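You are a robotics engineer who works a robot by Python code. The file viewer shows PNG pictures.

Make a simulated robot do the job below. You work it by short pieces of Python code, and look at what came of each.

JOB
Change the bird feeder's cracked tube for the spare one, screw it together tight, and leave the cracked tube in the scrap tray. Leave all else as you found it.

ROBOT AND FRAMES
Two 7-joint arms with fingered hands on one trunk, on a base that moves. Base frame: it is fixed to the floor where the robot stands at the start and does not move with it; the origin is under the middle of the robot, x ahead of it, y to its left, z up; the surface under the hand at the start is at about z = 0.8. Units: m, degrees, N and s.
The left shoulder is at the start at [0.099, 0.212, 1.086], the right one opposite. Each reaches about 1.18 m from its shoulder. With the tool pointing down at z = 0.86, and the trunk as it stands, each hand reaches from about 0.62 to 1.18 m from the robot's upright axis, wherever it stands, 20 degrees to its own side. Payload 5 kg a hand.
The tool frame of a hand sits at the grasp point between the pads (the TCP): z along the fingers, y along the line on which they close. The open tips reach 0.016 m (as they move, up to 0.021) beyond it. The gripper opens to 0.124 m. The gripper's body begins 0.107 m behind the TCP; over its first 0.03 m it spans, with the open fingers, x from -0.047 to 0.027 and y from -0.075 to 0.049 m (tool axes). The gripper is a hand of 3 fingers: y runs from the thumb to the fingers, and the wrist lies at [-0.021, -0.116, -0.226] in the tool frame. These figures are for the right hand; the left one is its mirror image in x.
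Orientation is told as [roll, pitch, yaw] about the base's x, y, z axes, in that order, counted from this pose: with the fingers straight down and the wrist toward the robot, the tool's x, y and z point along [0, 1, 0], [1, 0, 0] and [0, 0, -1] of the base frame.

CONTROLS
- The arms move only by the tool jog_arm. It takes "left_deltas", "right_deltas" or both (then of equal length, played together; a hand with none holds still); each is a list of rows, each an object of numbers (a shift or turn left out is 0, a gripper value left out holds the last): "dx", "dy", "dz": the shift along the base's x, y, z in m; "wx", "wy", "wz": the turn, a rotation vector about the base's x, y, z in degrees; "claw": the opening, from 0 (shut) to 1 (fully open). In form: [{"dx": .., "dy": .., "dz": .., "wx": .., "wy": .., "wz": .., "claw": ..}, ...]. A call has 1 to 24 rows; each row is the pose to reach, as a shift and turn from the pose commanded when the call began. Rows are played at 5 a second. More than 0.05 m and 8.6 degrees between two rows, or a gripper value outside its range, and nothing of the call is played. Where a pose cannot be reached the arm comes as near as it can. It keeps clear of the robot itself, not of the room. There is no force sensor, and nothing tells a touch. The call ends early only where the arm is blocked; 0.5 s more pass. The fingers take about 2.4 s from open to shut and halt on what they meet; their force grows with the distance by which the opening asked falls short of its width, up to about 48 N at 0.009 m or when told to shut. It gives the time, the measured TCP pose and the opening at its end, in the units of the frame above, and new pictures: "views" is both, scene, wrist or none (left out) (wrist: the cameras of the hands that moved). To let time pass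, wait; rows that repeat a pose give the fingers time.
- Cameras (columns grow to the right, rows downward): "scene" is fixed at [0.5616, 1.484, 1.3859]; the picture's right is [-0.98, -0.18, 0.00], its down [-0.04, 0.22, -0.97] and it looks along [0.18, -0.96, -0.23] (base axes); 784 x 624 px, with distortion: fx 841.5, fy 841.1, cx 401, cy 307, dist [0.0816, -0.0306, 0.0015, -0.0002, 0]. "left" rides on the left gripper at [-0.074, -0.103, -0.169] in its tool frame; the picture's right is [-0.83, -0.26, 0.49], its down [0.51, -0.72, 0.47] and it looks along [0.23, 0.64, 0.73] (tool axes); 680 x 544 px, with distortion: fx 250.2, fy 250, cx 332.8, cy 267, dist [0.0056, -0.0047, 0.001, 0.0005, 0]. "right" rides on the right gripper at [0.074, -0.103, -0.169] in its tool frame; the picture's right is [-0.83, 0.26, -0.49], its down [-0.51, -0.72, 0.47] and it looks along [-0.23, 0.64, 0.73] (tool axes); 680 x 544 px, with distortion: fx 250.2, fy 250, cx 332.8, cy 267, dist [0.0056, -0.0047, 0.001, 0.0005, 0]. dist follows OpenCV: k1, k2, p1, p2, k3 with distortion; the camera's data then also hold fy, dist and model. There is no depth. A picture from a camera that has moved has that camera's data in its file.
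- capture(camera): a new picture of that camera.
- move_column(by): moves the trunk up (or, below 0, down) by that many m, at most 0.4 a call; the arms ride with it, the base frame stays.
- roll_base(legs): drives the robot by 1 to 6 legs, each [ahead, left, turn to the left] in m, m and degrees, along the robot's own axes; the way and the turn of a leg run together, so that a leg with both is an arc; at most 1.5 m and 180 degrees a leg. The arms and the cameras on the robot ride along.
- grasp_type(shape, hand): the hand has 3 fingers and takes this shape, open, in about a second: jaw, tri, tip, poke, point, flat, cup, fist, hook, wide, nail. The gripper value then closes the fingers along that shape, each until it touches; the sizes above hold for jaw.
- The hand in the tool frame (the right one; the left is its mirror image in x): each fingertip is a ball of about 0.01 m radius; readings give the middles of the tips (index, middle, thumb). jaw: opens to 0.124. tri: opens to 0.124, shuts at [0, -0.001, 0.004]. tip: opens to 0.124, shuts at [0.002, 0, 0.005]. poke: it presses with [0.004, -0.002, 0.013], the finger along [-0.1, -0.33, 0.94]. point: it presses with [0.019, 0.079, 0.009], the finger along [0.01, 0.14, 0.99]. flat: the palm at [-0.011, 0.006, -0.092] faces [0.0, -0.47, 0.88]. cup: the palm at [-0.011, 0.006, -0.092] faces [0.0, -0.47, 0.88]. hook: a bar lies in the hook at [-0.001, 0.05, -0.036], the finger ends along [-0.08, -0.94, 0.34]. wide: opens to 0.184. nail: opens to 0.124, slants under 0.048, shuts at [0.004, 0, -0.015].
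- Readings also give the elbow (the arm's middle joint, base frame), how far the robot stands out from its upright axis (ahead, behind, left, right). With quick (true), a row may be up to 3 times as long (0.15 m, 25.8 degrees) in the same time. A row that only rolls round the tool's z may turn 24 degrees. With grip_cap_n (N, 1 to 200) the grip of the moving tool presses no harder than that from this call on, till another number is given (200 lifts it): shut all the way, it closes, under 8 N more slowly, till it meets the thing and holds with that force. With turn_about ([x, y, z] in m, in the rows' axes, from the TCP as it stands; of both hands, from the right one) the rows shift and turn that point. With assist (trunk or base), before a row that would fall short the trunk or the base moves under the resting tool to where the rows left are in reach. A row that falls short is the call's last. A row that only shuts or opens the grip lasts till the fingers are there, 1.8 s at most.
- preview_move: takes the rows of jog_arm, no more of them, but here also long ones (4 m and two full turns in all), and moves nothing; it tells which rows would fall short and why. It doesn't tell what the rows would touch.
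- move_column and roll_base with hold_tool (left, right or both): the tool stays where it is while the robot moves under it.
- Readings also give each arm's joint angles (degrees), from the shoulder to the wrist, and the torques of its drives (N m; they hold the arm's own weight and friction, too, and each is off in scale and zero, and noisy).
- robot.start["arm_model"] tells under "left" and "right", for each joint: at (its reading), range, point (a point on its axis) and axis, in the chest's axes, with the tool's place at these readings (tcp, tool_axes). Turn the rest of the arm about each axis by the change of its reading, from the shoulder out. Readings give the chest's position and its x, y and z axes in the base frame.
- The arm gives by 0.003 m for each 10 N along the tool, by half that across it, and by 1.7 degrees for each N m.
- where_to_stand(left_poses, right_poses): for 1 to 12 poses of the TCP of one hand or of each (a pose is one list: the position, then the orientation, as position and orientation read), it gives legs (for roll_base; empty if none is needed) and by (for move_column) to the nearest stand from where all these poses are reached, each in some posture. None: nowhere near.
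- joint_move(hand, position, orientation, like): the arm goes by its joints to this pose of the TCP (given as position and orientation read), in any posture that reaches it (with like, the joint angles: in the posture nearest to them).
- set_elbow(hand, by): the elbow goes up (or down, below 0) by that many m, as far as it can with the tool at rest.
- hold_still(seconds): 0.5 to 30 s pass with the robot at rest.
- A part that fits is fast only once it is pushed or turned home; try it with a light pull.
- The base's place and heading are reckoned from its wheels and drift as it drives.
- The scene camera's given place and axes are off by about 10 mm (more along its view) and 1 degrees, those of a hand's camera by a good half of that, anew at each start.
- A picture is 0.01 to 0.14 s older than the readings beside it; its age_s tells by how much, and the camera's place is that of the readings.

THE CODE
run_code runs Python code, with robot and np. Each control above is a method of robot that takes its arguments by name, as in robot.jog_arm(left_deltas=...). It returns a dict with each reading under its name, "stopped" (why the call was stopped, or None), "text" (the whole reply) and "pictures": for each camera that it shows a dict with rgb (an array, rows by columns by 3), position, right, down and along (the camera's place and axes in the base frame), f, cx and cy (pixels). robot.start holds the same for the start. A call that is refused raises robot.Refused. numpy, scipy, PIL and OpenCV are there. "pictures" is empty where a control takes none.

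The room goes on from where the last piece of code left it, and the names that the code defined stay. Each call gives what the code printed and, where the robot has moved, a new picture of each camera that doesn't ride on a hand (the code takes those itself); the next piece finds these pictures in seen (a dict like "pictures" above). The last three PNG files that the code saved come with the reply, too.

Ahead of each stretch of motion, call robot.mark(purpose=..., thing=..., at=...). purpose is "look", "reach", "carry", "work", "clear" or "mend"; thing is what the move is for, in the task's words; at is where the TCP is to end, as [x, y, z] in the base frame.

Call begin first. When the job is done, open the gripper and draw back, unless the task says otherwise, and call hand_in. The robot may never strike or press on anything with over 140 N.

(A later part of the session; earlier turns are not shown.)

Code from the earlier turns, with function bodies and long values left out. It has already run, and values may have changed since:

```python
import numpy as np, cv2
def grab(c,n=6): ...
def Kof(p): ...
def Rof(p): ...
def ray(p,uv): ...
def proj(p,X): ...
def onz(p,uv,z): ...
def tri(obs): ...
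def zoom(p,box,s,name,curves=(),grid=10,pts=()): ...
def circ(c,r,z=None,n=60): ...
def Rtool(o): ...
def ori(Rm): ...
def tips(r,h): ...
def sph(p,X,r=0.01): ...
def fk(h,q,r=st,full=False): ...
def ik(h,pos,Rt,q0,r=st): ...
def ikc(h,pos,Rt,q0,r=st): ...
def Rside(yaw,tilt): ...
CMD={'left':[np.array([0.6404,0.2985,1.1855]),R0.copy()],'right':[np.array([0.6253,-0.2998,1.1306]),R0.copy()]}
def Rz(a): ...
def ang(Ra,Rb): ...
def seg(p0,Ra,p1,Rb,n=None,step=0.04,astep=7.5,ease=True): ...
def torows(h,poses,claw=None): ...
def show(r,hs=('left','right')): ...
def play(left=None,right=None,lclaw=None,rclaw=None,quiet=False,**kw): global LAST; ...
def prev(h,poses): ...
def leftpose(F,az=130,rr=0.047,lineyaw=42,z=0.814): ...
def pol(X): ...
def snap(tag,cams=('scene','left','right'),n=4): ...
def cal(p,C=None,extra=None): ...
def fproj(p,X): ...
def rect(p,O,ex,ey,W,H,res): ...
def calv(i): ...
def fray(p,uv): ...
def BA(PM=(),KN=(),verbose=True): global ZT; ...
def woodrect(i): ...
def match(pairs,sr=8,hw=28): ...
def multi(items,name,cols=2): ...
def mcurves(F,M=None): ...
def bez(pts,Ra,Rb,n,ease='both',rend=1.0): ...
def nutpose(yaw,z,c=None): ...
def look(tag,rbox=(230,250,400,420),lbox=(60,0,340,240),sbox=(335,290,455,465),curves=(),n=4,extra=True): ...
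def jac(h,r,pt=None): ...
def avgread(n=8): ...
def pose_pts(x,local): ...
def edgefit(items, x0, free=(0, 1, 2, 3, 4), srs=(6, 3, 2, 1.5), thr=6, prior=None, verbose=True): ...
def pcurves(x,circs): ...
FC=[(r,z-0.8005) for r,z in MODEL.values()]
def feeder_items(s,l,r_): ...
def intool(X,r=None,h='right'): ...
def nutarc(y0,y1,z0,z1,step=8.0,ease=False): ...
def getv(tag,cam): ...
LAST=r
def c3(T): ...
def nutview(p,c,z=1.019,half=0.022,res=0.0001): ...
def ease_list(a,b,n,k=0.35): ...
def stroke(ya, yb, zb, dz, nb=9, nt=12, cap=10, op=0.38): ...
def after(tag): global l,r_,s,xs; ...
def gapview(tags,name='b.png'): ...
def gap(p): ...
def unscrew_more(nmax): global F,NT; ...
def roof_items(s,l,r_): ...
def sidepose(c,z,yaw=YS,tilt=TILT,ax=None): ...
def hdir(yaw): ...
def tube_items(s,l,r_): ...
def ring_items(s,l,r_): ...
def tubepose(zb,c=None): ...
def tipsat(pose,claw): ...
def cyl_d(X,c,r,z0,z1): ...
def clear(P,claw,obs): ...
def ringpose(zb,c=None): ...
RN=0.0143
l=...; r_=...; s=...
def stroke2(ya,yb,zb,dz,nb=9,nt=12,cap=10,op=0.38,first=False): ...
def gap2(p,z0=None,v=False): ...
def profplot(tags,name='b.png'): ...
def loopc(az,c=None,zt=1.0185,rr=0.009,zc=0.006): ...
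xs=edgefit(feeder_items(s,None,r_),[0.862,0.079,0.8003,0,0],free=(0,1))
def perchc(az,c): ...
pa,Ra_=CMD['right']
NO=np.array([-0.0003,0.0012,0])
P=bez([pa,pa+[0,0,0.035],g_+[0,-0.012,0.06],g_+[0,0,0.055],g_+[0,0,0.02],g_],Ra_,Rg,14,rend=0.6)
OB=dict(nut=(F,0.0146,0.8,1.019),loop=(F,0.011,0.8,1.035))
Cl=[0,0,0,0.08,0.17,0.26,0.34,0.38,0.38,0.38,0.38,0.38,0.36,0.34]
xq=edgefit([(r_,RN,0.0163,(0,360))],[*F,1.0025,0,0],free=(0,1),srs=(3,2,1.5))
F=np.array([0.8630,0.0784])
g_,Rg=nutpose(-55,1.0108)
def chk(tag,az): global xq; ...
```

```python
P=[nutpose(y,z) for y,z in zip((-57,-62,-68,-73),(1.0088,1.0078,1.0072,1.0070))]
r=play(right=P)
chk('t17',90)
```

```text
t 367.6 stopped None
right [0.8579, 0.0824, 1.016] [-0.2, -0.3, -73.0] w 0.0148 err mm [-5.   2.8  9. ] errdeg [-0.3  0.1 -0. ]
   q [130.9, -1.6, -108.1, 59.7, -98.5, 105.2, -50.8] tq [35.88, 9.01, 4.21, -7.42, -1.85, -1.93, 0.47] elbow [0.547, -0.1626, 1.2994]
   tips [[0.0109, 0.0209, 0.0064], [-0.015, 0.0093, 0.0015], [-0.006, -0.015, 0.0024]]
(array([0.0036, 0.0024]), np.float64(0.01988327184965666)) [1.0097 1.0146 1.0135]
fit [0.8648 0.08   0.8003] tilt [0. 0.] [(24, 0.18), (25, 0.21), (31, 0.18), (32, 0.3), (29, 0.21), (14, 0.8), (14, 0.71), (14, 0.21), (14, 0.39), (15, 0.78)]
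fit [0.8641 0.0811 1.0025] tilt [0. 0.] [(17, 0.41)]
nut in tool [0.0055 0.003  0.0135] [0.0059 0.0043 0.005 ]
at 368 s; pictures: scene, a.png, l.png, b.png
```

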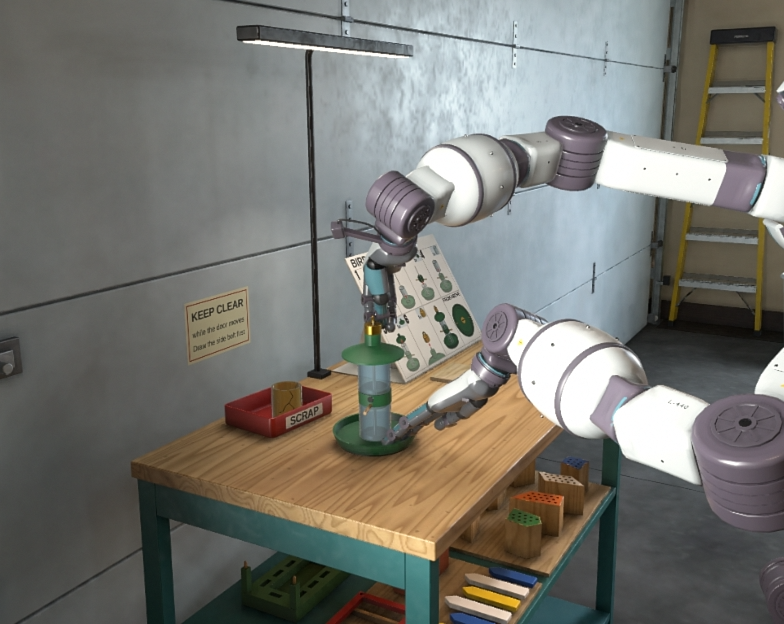

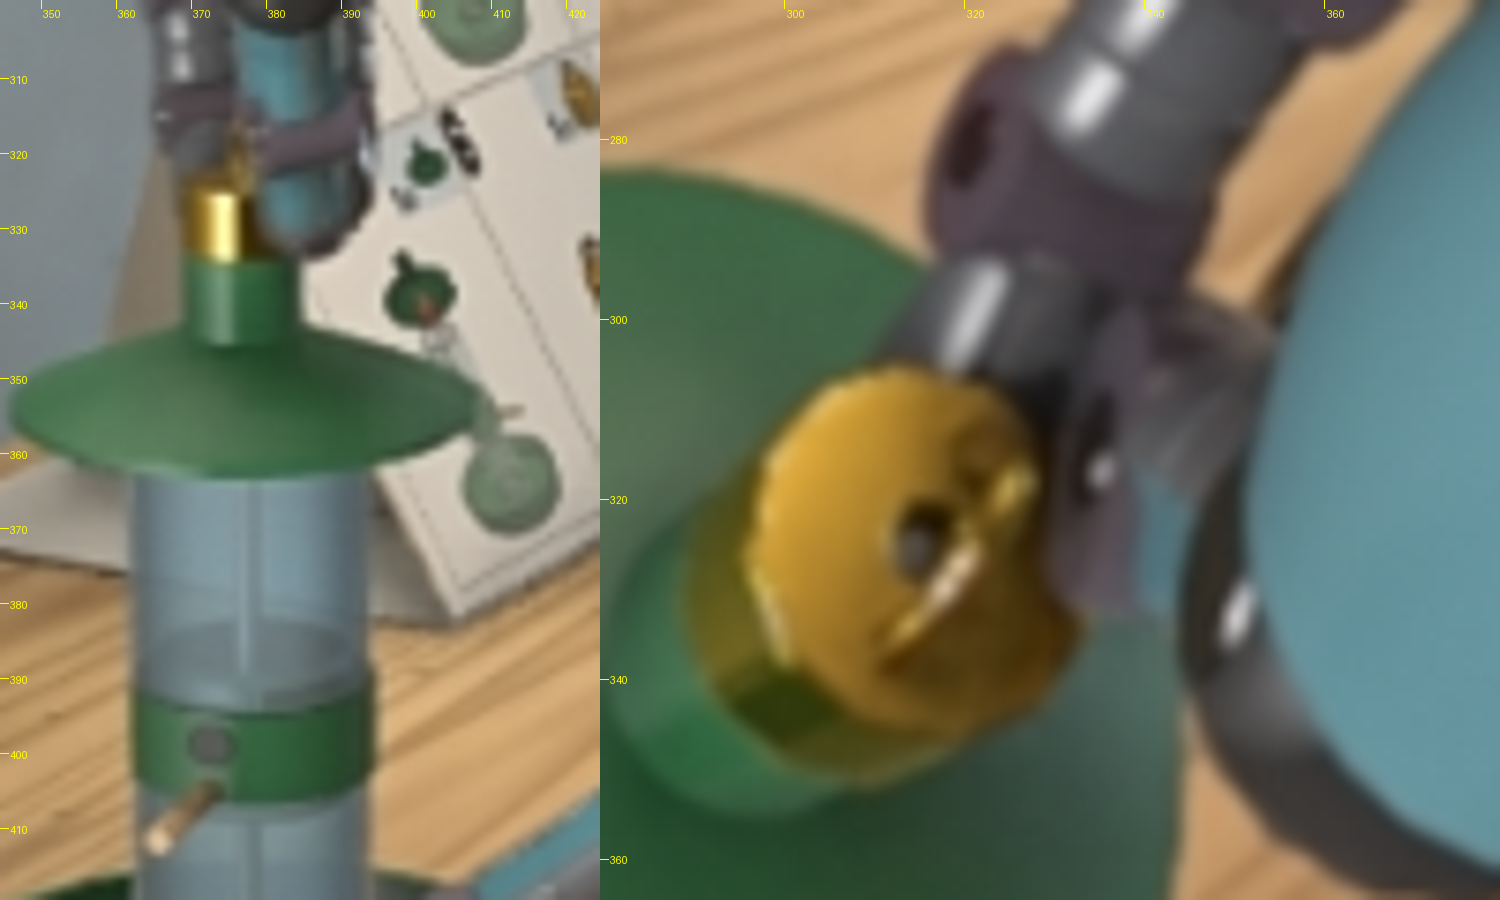

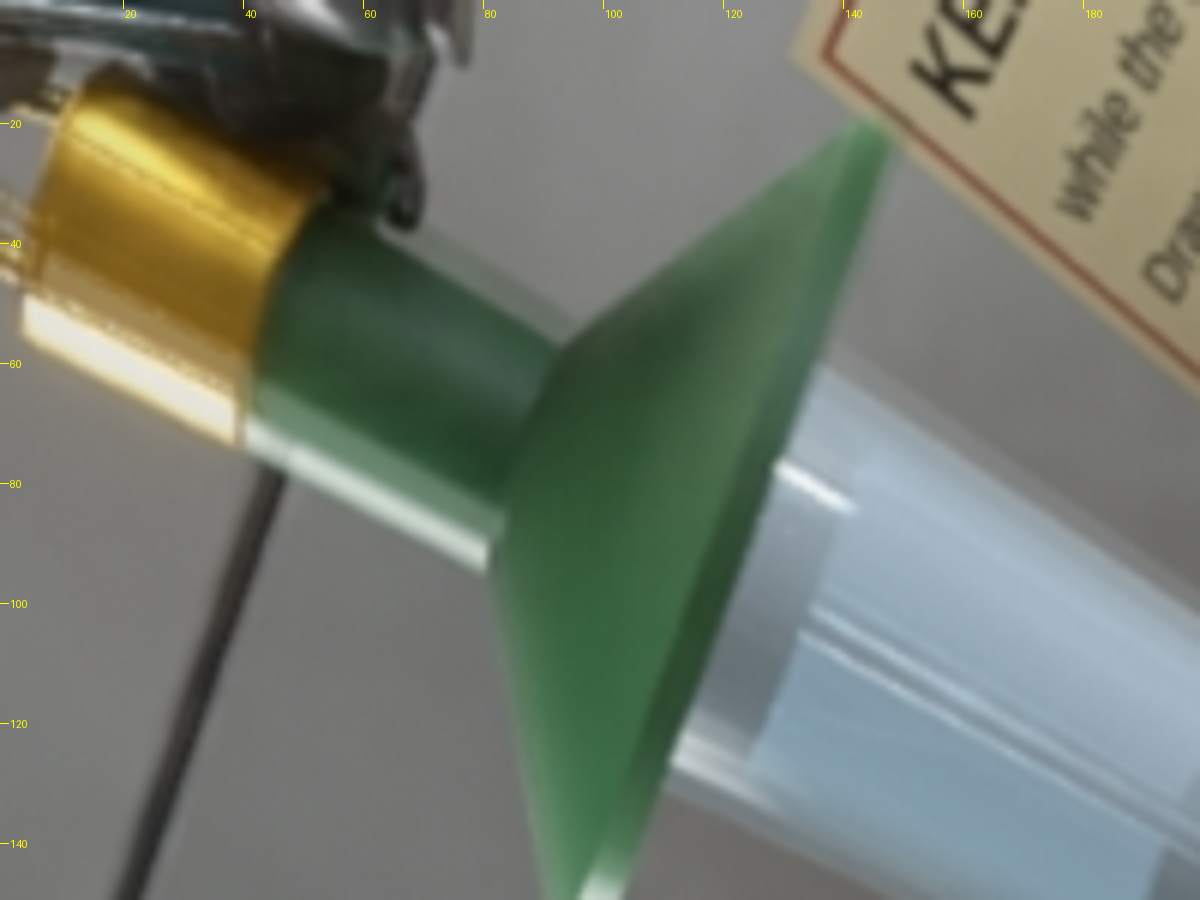

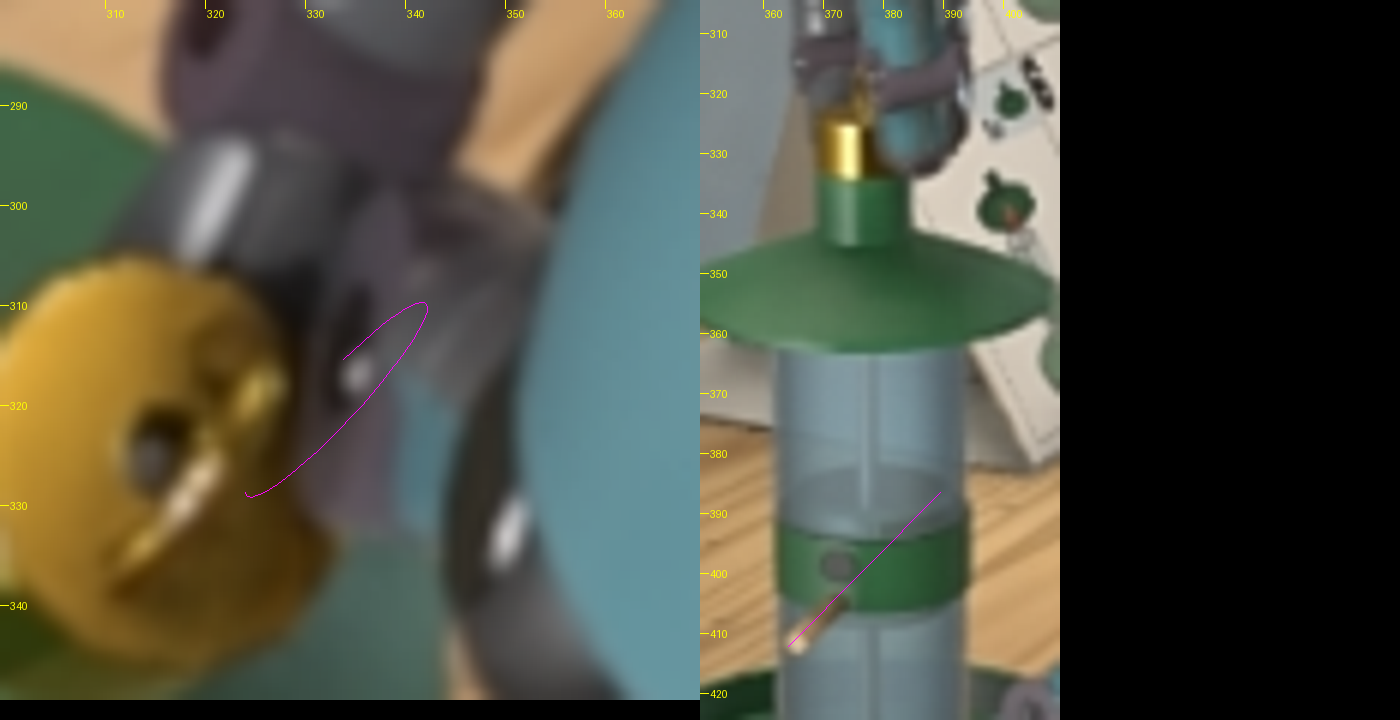

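```python
after('t18')
xs=edgefit(feeder_items(s,l,None),[0.869,0.079,0.802,np.radians(-3),0],srs=(6,4,3,2,1.5))
print('nut',pose_pts(xs,np.array([[0,0,0.21]])))
cv=pcurves(xs,FC)
multi([(s,(325,270,440,465),4.5,dict(curves=cv)),(l,(0,0,360,260),2.6,dict(curves=cv,grid=20)),(r_,(220,180,480,440),3.4,dict(grid=20))],'c.png')
r=robot.preview_move(right_deltas=[dict(dx=0)]); print(r['text'])
```

```text
(array([0.0036, 0.0024]), np.float64(0.01988327184965666)) [1.0097 1.0146 1.0135]
fit [0.87   0.0813 0.8003] tilt [0. 0.] [(12, 0.43), (25, 0.26), (26, 0.88), (32, 0.55), (35, 0.19), (14, 0.17), (14, 0.25), (14, 1.34), (0, None), (23, 0.62)]
fit [0.8683 0.0813 0.8038] tilt [-3.16  0.6 ] [(24, 0.55), (25, 0.25), (33, 0.13), (29, 0.36), (35, 0.37), (14, 0.21), (14, 0.24), (14, 0.13), (14, 0.34), (15, 0.65), (32, 0.32), (34, 0.27), (8, 0.45), (14, 0.27), (14, 0.08), (14, 0.21)]
nut [[0.8705 0.0929 1.0134]]
every row is in reach
right fingertips at the last pose, as now bent (base frame): [[0.877, 0.077, 1.007], [0.847, 0.062, 1.006], [0.863, 0.068, 1.014]]
at 368 s; pictures: scene, a.png, l.png, c.png
```

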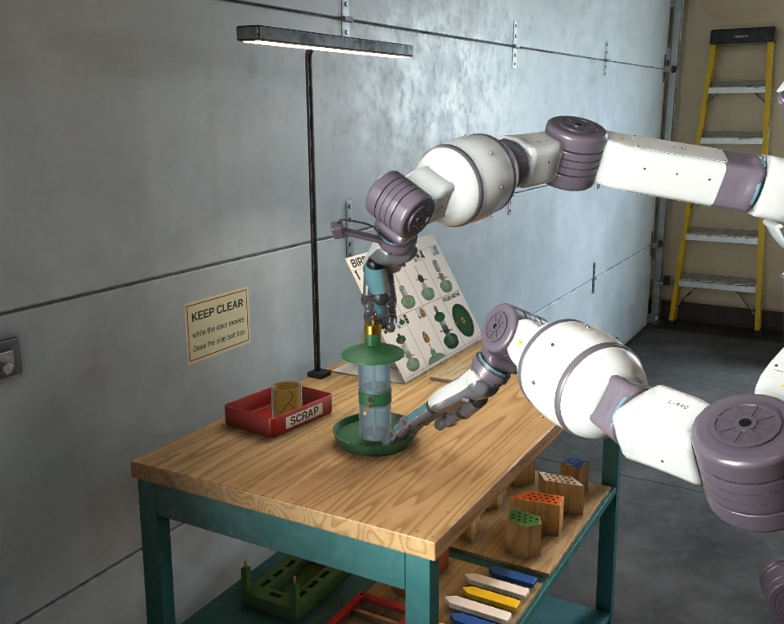

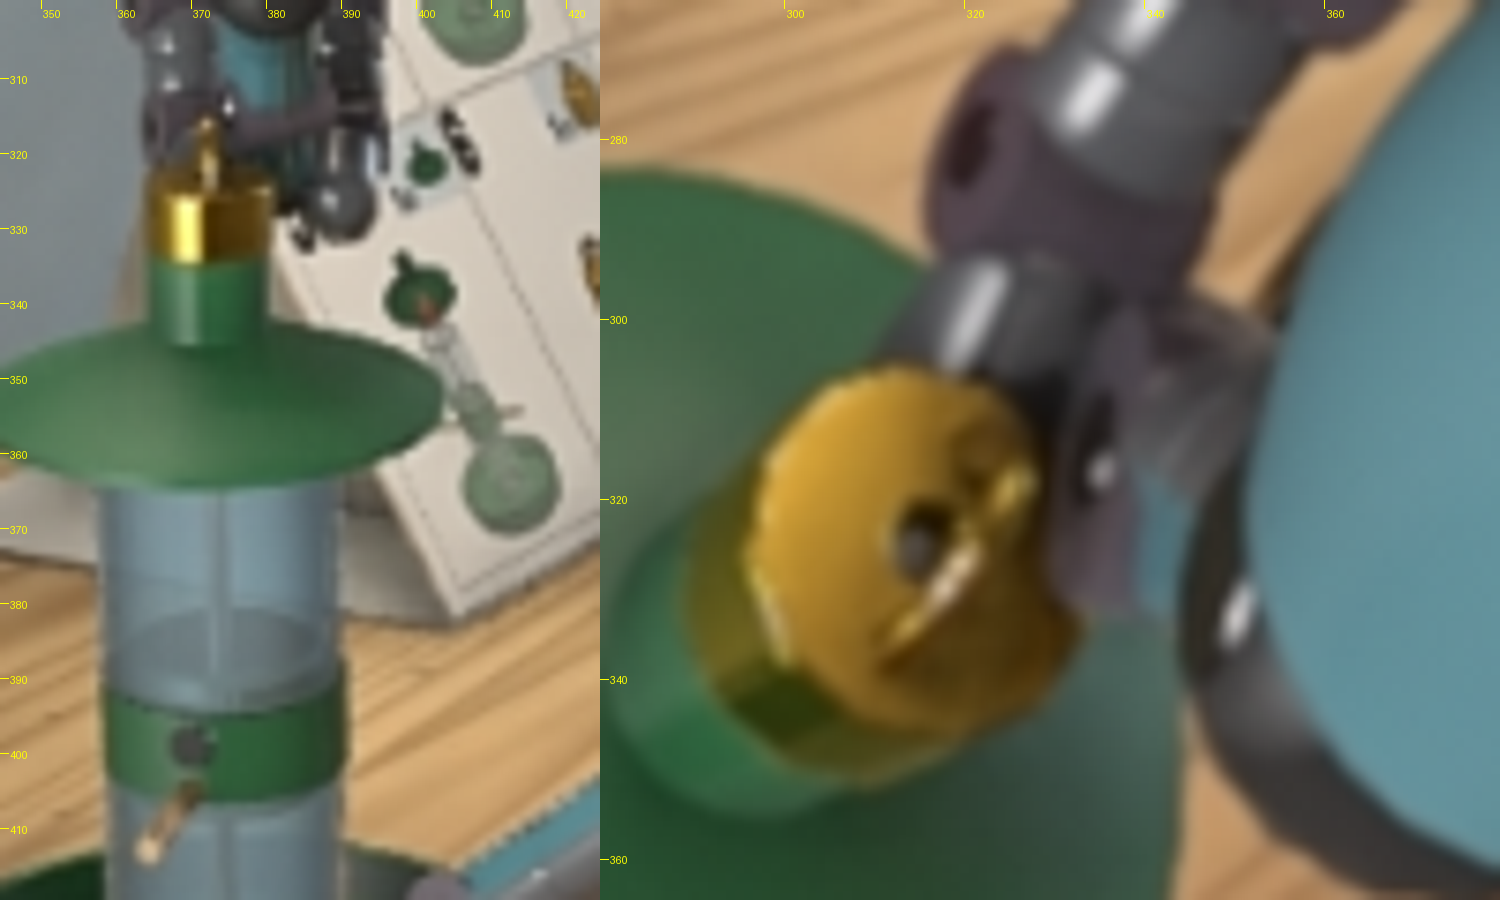

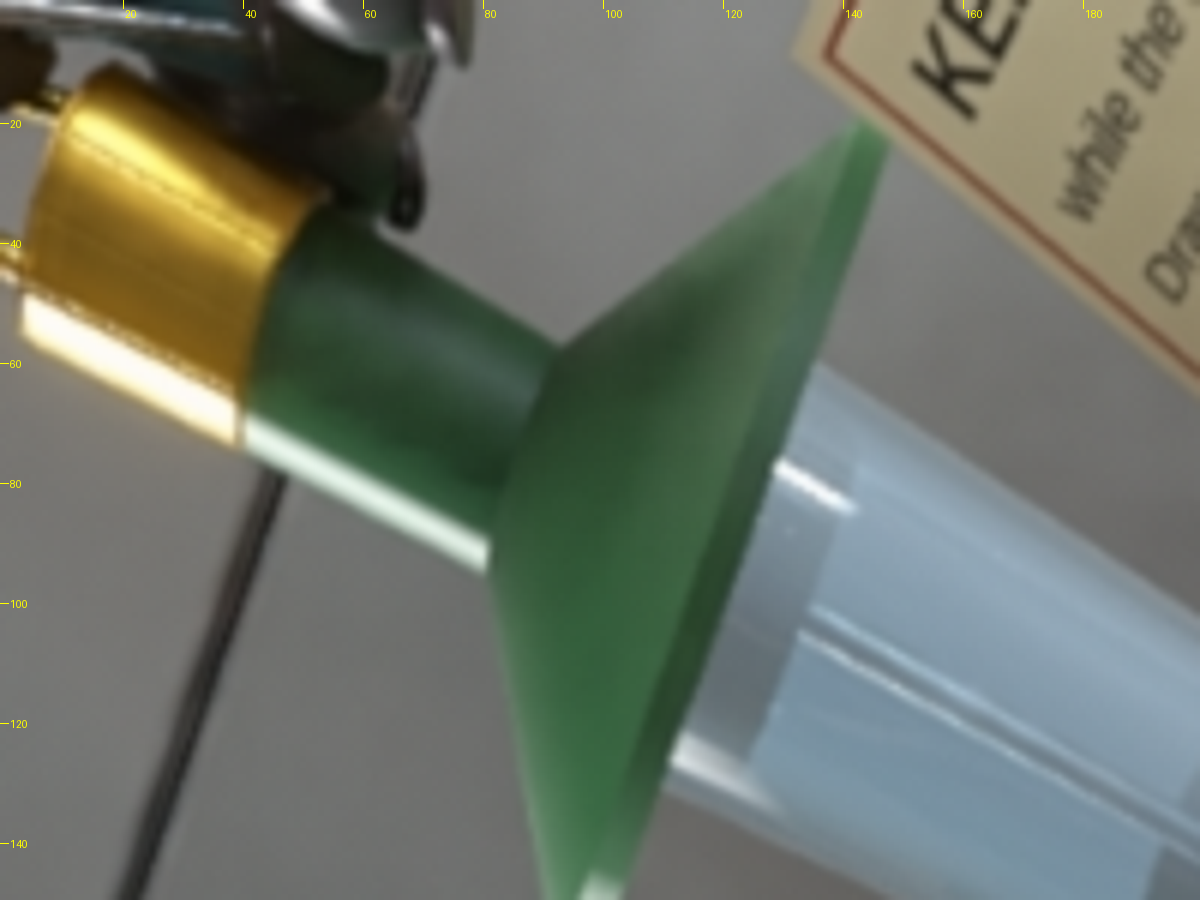

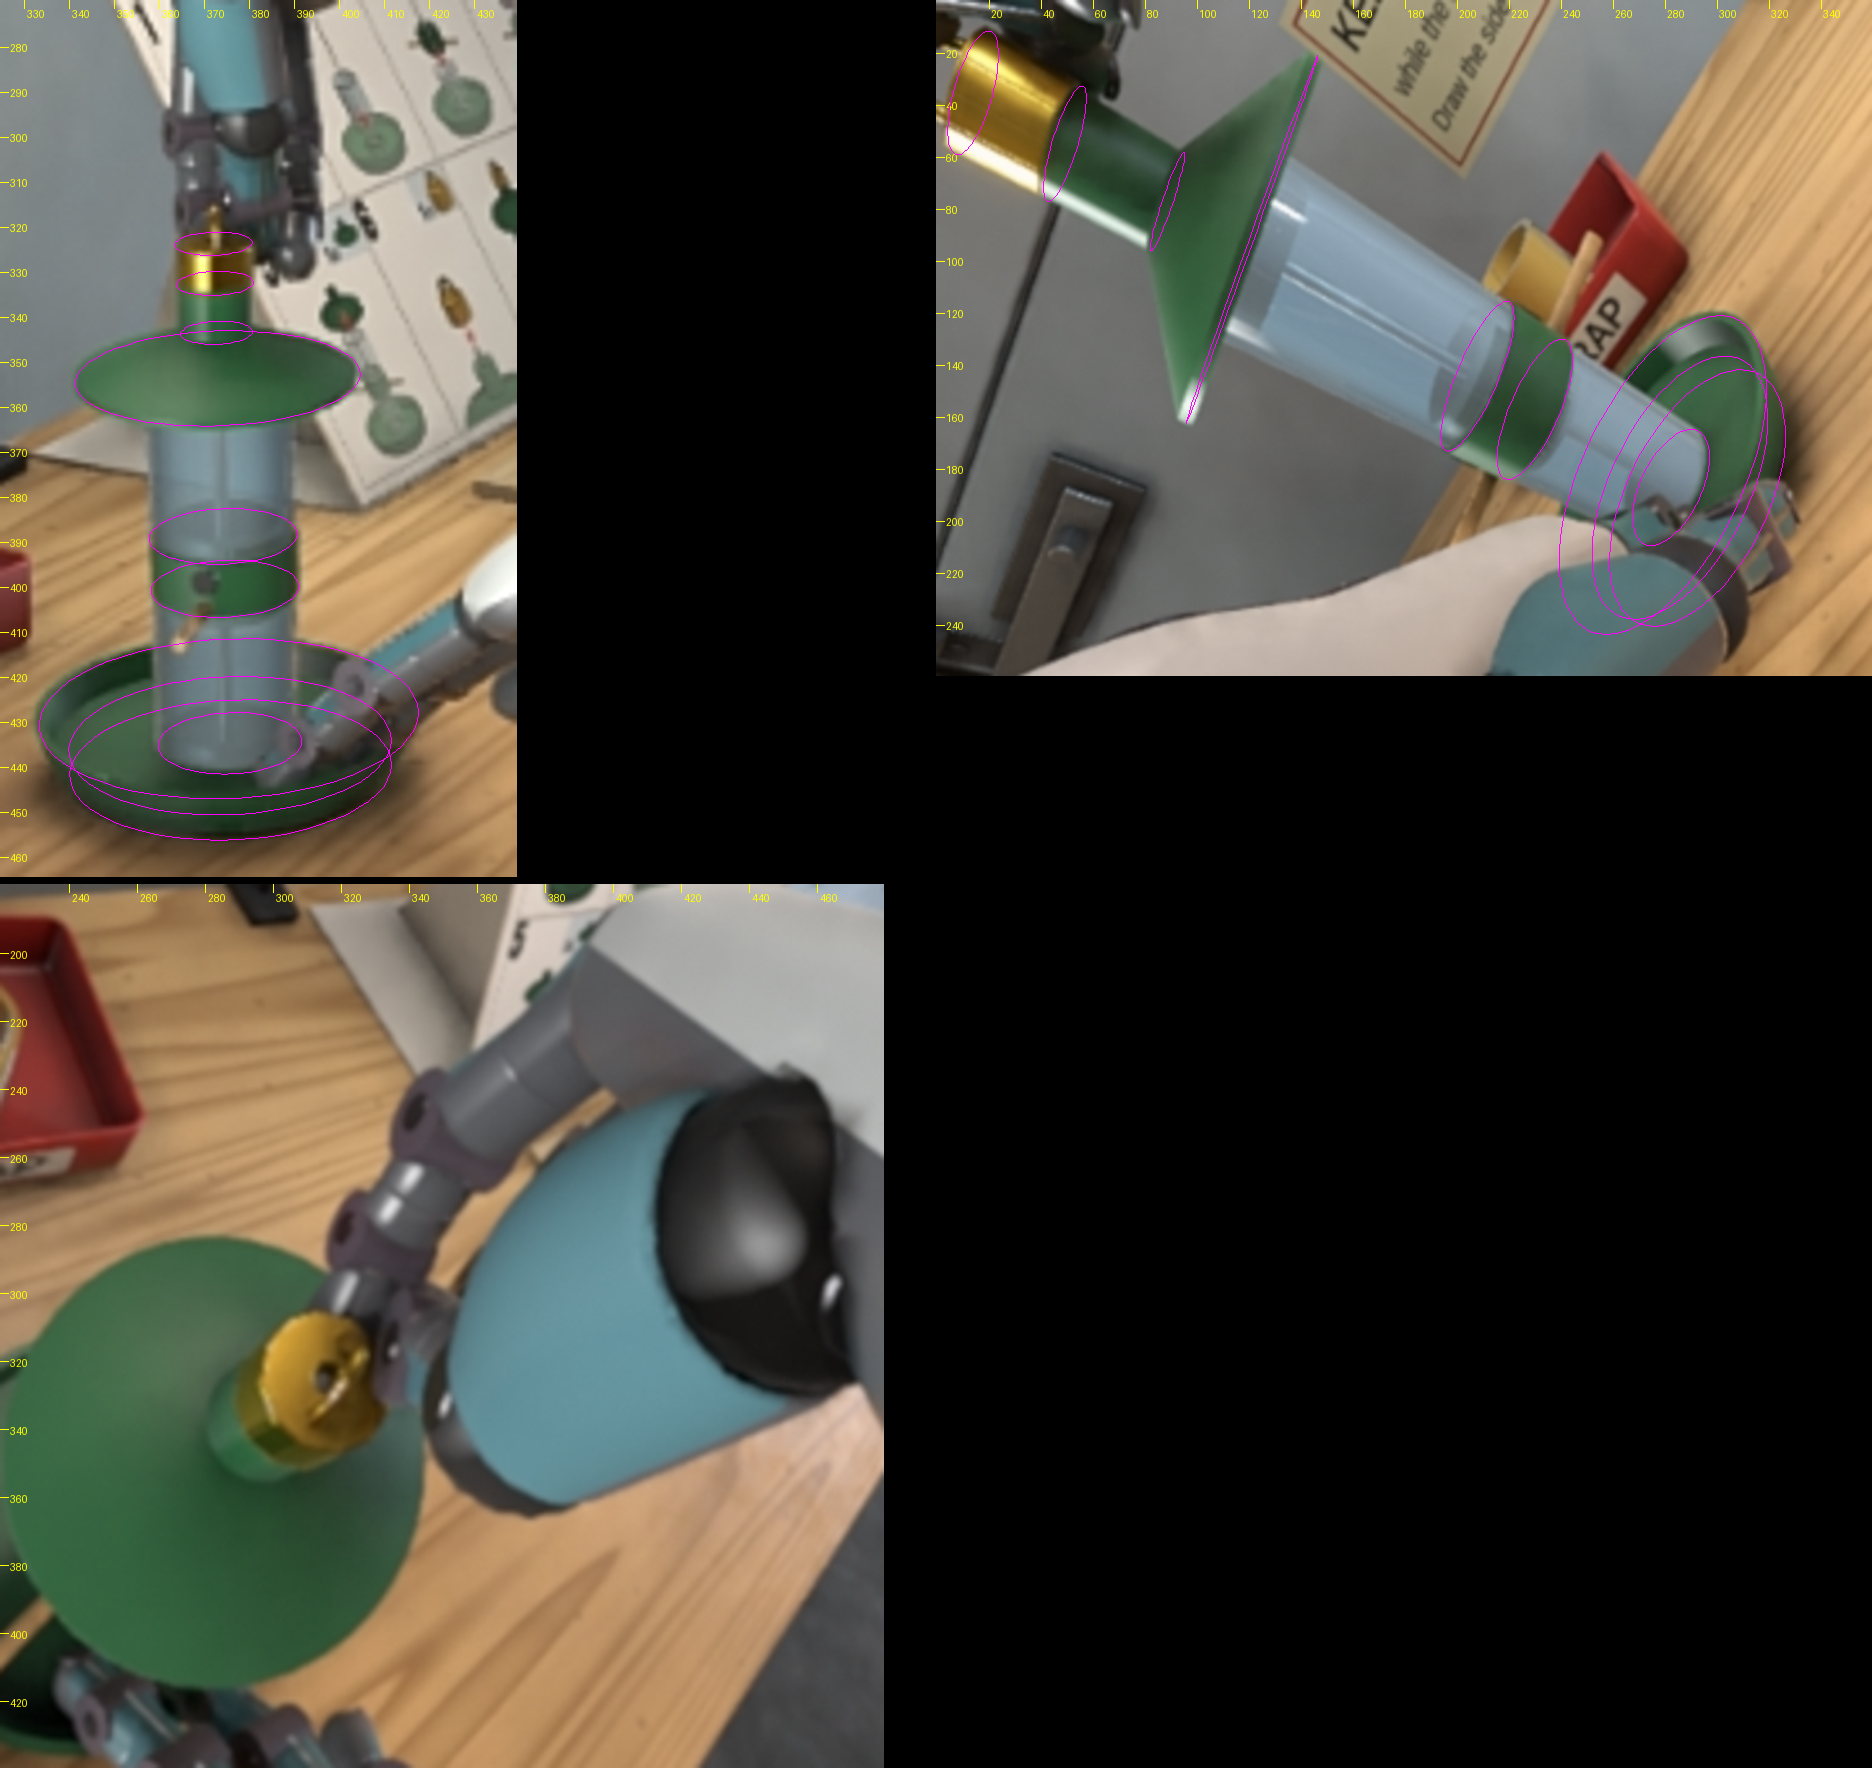

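```python
pa,Ra_=CMD['right']
P=bez([pa,pa+[0.0,-0.014,0.006],pa+[0.0,-0.024,0.010],pa+[0.002,-0.024,0.024]],Ra_,Ra_,10)
robot.mark(purpose='mend',thing='bird feeder',at=[float(v) for v in P[-1][0]])
r=play(right=P,grip_cap_n=10)
F=np.array([0.8685,0.080])
after('t19')
xs2=edgefit(feeder_items(s,l,r_),[*xs[:2],0.8003,0,0],srs=(6,4,3,2,1.5)); show(LAST,['left']); print(tips(LAST,'left'))
xq=edgefit([(r_,RN,0.0163,(0,360))],[*xs[:2],1.0025,0,0],free=(0,1),srs=(3,2,1.5))
u,v=proj(r_,[*xq[:2],1.02])[0].astype(int)
multi([(r_,(u-25,v-25,u+25,v+25),14,dict(curves=[loopc(a,xq[:2],rr=0.0095,zc=0.004) for a in (90,100)])),(s,(350,385,400,425),16,dict(curves=[perchc(a,xs[:2]) for a in (84,90)])),(s,(360,308,387,338),24,dict(curves=[loopc(a,xs[:2],rr=0.0095,zc=0.004) for a in (90,100)])),(r_,(130,250,400,520),2.7,dict(curves=[perchc(a,xs[:2]) for a in (84,90)],grid=20))],'b.png')
```

```text
t 371.0 stopped None
right [0.8652, 0.0562, 1.0316] [0.1, -0.1, -73.0] w 0.0001 err mm [0.3 0.6 0.6] errdeg [-0.1 -0.1  0. ]
   q [132.8, 1.2, -108.8, 62.1, -97.6, 104.6, -51.5] tq [49.83, 2.84, 13.62, -6.06, -1.16, 0.74, -0.03] elbow [0.5442, -0.1876, 1.3146]
   tips [[0.0088, 0.0042, 0.0042], [-0.0162, 0.0028, 0.0029], [-0.0022, 0.0071, -0.0042]]
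(array([-0.0026, -0.0166]), np.float64(0.02372949464436476)) [1.0274 1.0287 1.0358]
fit [0.8672 0.0819 0.8003] tilt [0. 0.] [(24, 0.22), (25, 0.21), (32, 0.24), (32, 0.47), (34, 0.5), (14, 1.19), (14, 0.99), (13, 0.16), (14, 0.02), (87, 0.19)]
fit [0.8666 0.0812 0.7998] tilt [-0.07  0.23] [(24, 0.25), (25, 0.09), (33, 0.37), (30, 0.6), (34, 0.33), (14, 0.99), (14, 0.77), (13, 0.19), (14, 0.04), (16, 0.93), (33, 0.38), (32, 0.23), (7, 0.5), (12, 0.17), (14, 0.04), (14, 0.42), (86, 0.26)]
t 371.0 stopped None
left [0.7168, 0.1796, 0.8046] [13.1, 5.8, -28.0] w 0.1191 err mm [ 5.  -3.3 13.2] errdeg [-2.2 -4.2  0.1]
   q [78.1, 47.7, -60.4, 112.4, 39.7, -74.5, 25.0] tq [17.57, 12.21, 2.91, 1.17, 2.5, -2.94, -0.67] elbow [0.3473, 0.5432, 0.9999]
   tips [[-0.017, 0.1193, -0.0306], [0.0151, 0.1315, -0.0238], [-0.0508, 0.0693, -0.058]]
[[0.8129 0.1019 0.8184]
 [0.8391 0.1251 0.8178]
 [0.7523 0.0898 0.8423]]
fit [0.8671 0.0812 1.0025] tilt [0. 0.] [(86, 0.31)]
at 371 s; pictures: scene, a.png, l.png, b.png
```

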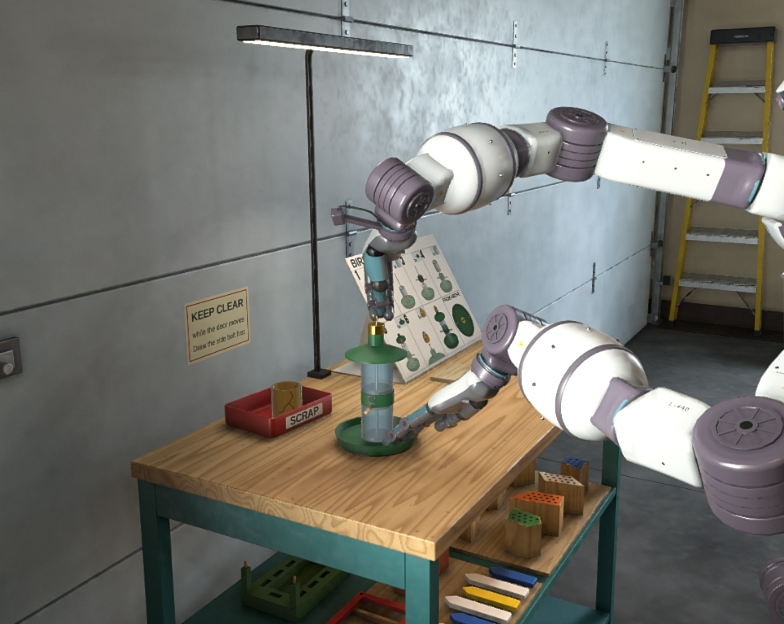

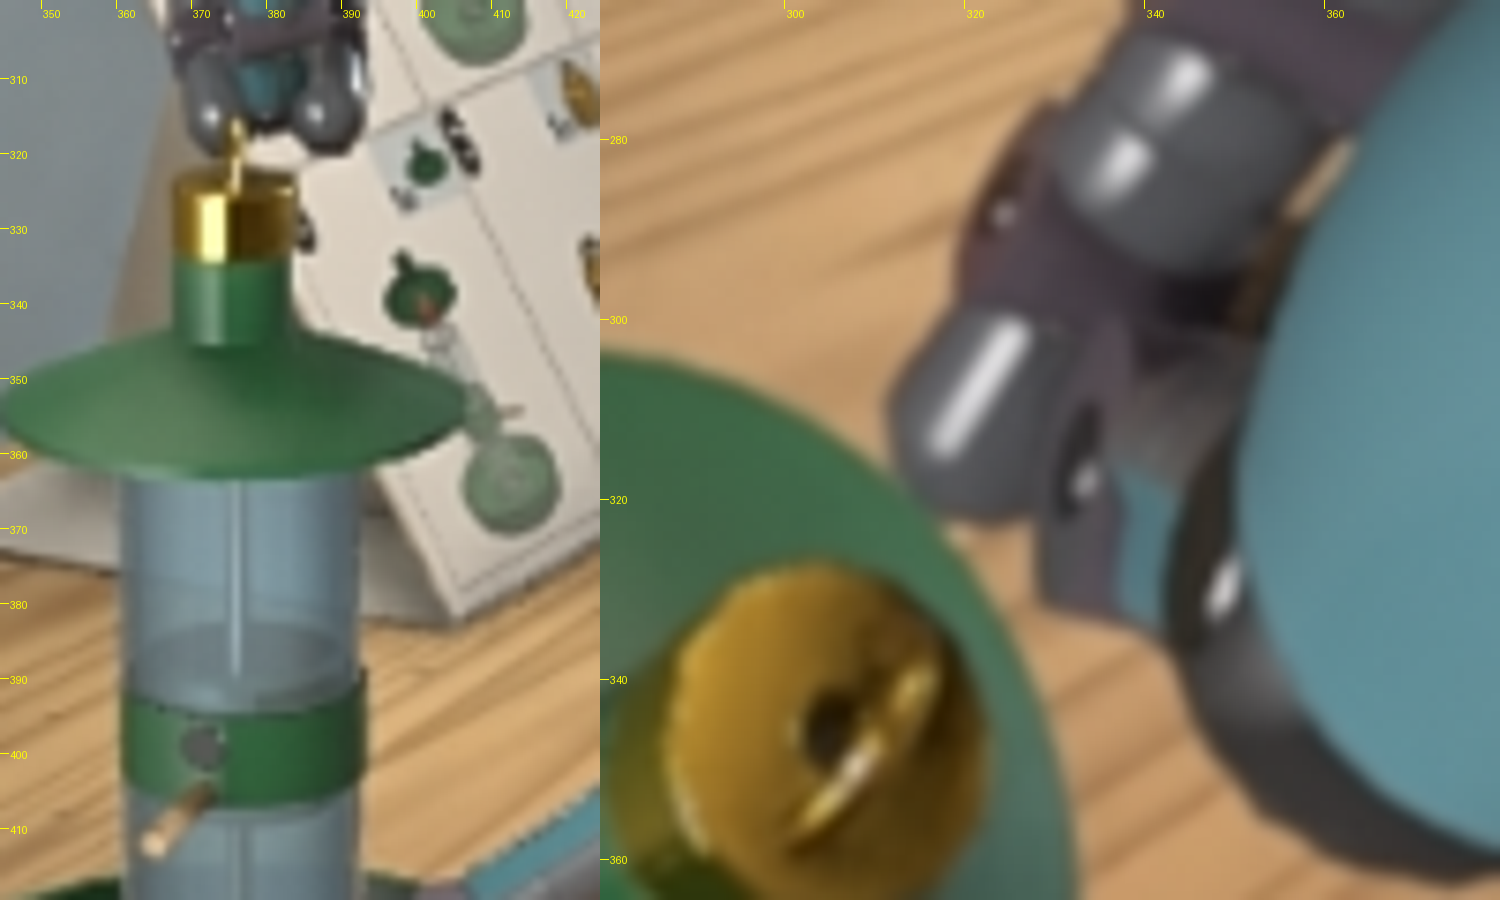

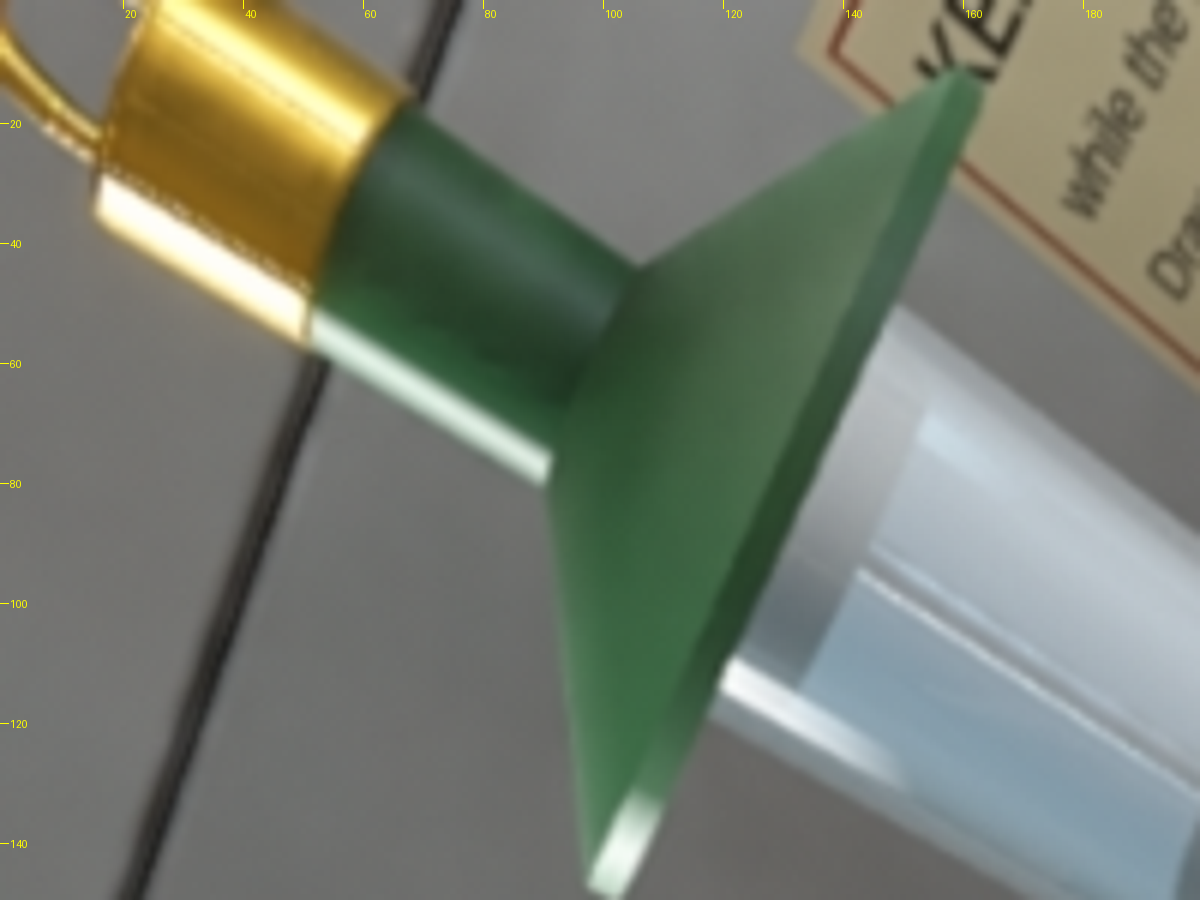

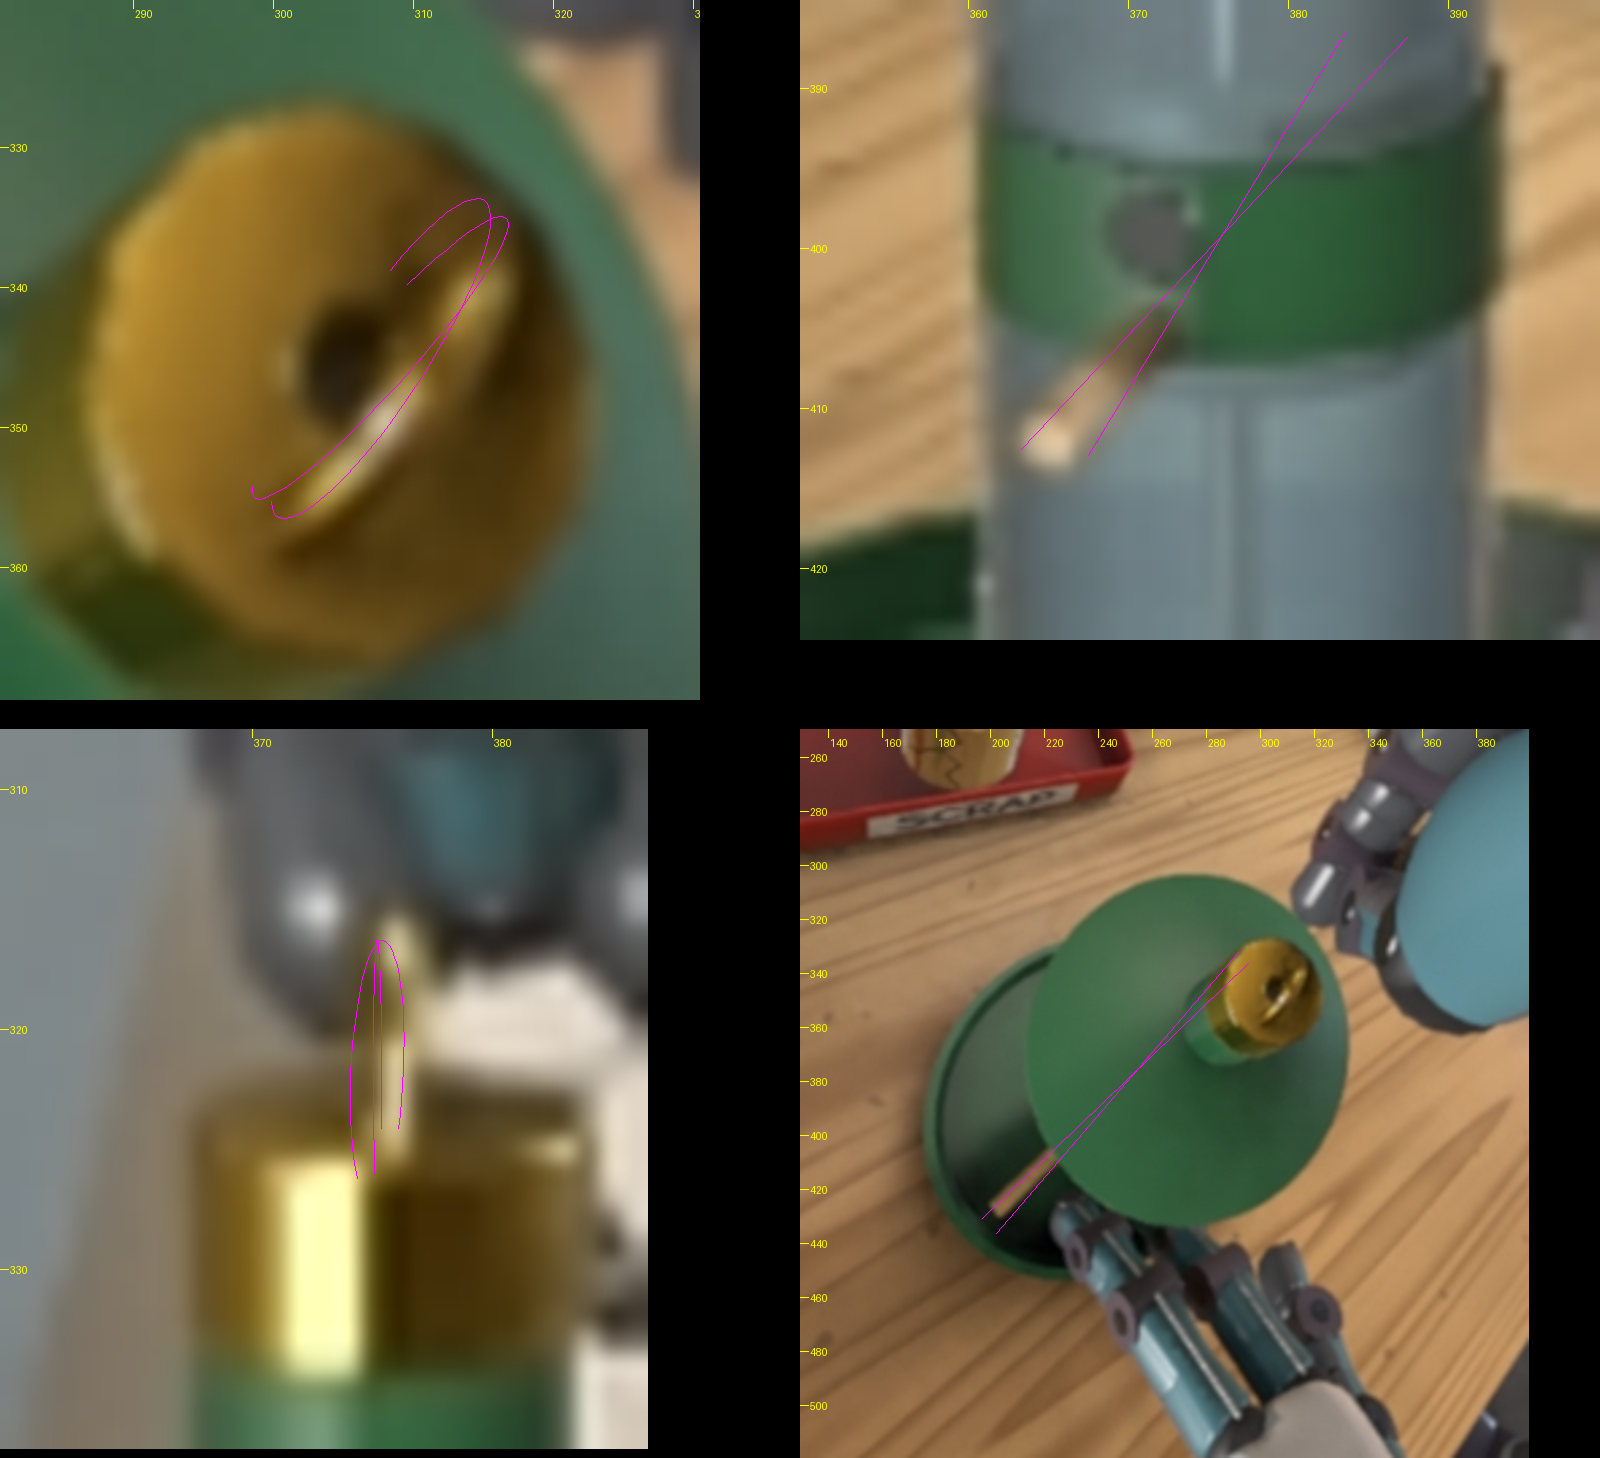

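```python
F=np.array([0.8677,0.0810]); NO=np.array([-0.0015,0.0012,0])
pa,Ra_=CMD['right']
g_,Rg=nutpose(-62,1.0098)
P=bez([pa,pa+[0,0,0.035],g_+[0,-0.012,0.06],g_+[0,0,0.055],g_+[0,0,0.02],g_],Ra_,Rg,14,rend=0.6)
Cl=[0,0,0,0.08,0.17,0.26,0.34,0.38,0.38,0.38,0.38,0.38,0.36,0.33]
robot.mark(purpose='mend',thing='cap nut',at=[float(v) for v in g_])
r=play(right=P,rclaw=Cl)
chk('t20',100)
```

```text
t 374.1 stopped None
right [0.869, 0.0841, 1.0097] [0.1, -0.3, -62.3] w 0.0408 err mm [ 0.5  1.3 -0.1] errdeg [-0.2 -0.2 -0.3]
   q [131.9, 0.5, -109.4, 64.2, -101.2, 99.1, -57.6] tq [49.15, 2.92, 13.53, -6.31, -1.31, 0.46, -0.04] elbow [0.5446, -0.1798, 1.3055]
   tips [[0.0088, 0.0299, 0.005], [-0.015, 0.0311, 0.0058], [-0.0007, -0.0293, 0.0047]]
(array([-0.0046,  0.0017]), np.float64(0.031219248108843037)) [1.0049 1.004  1.0048]
fit [0.867  0.0823 0.8003] tilt [0. 0.] [(24, 0.18), (25, 0.12), (30, 0.26), (32, 0.53), (34, 0.45), (14, 1.12), (14, 0.94), (6, 1.17), (14, 0.07), (57, 0.25)]
fit [0.8671 0.0817 1.0025] tilt [0. 0.] [(35, 0.28)]
nut in tool [-0.0029  0.0012  0.0072] [-0.0026  0.0006 -0.0013]
at 374 s; pictures: scene, a.png, l.png, b.png
```

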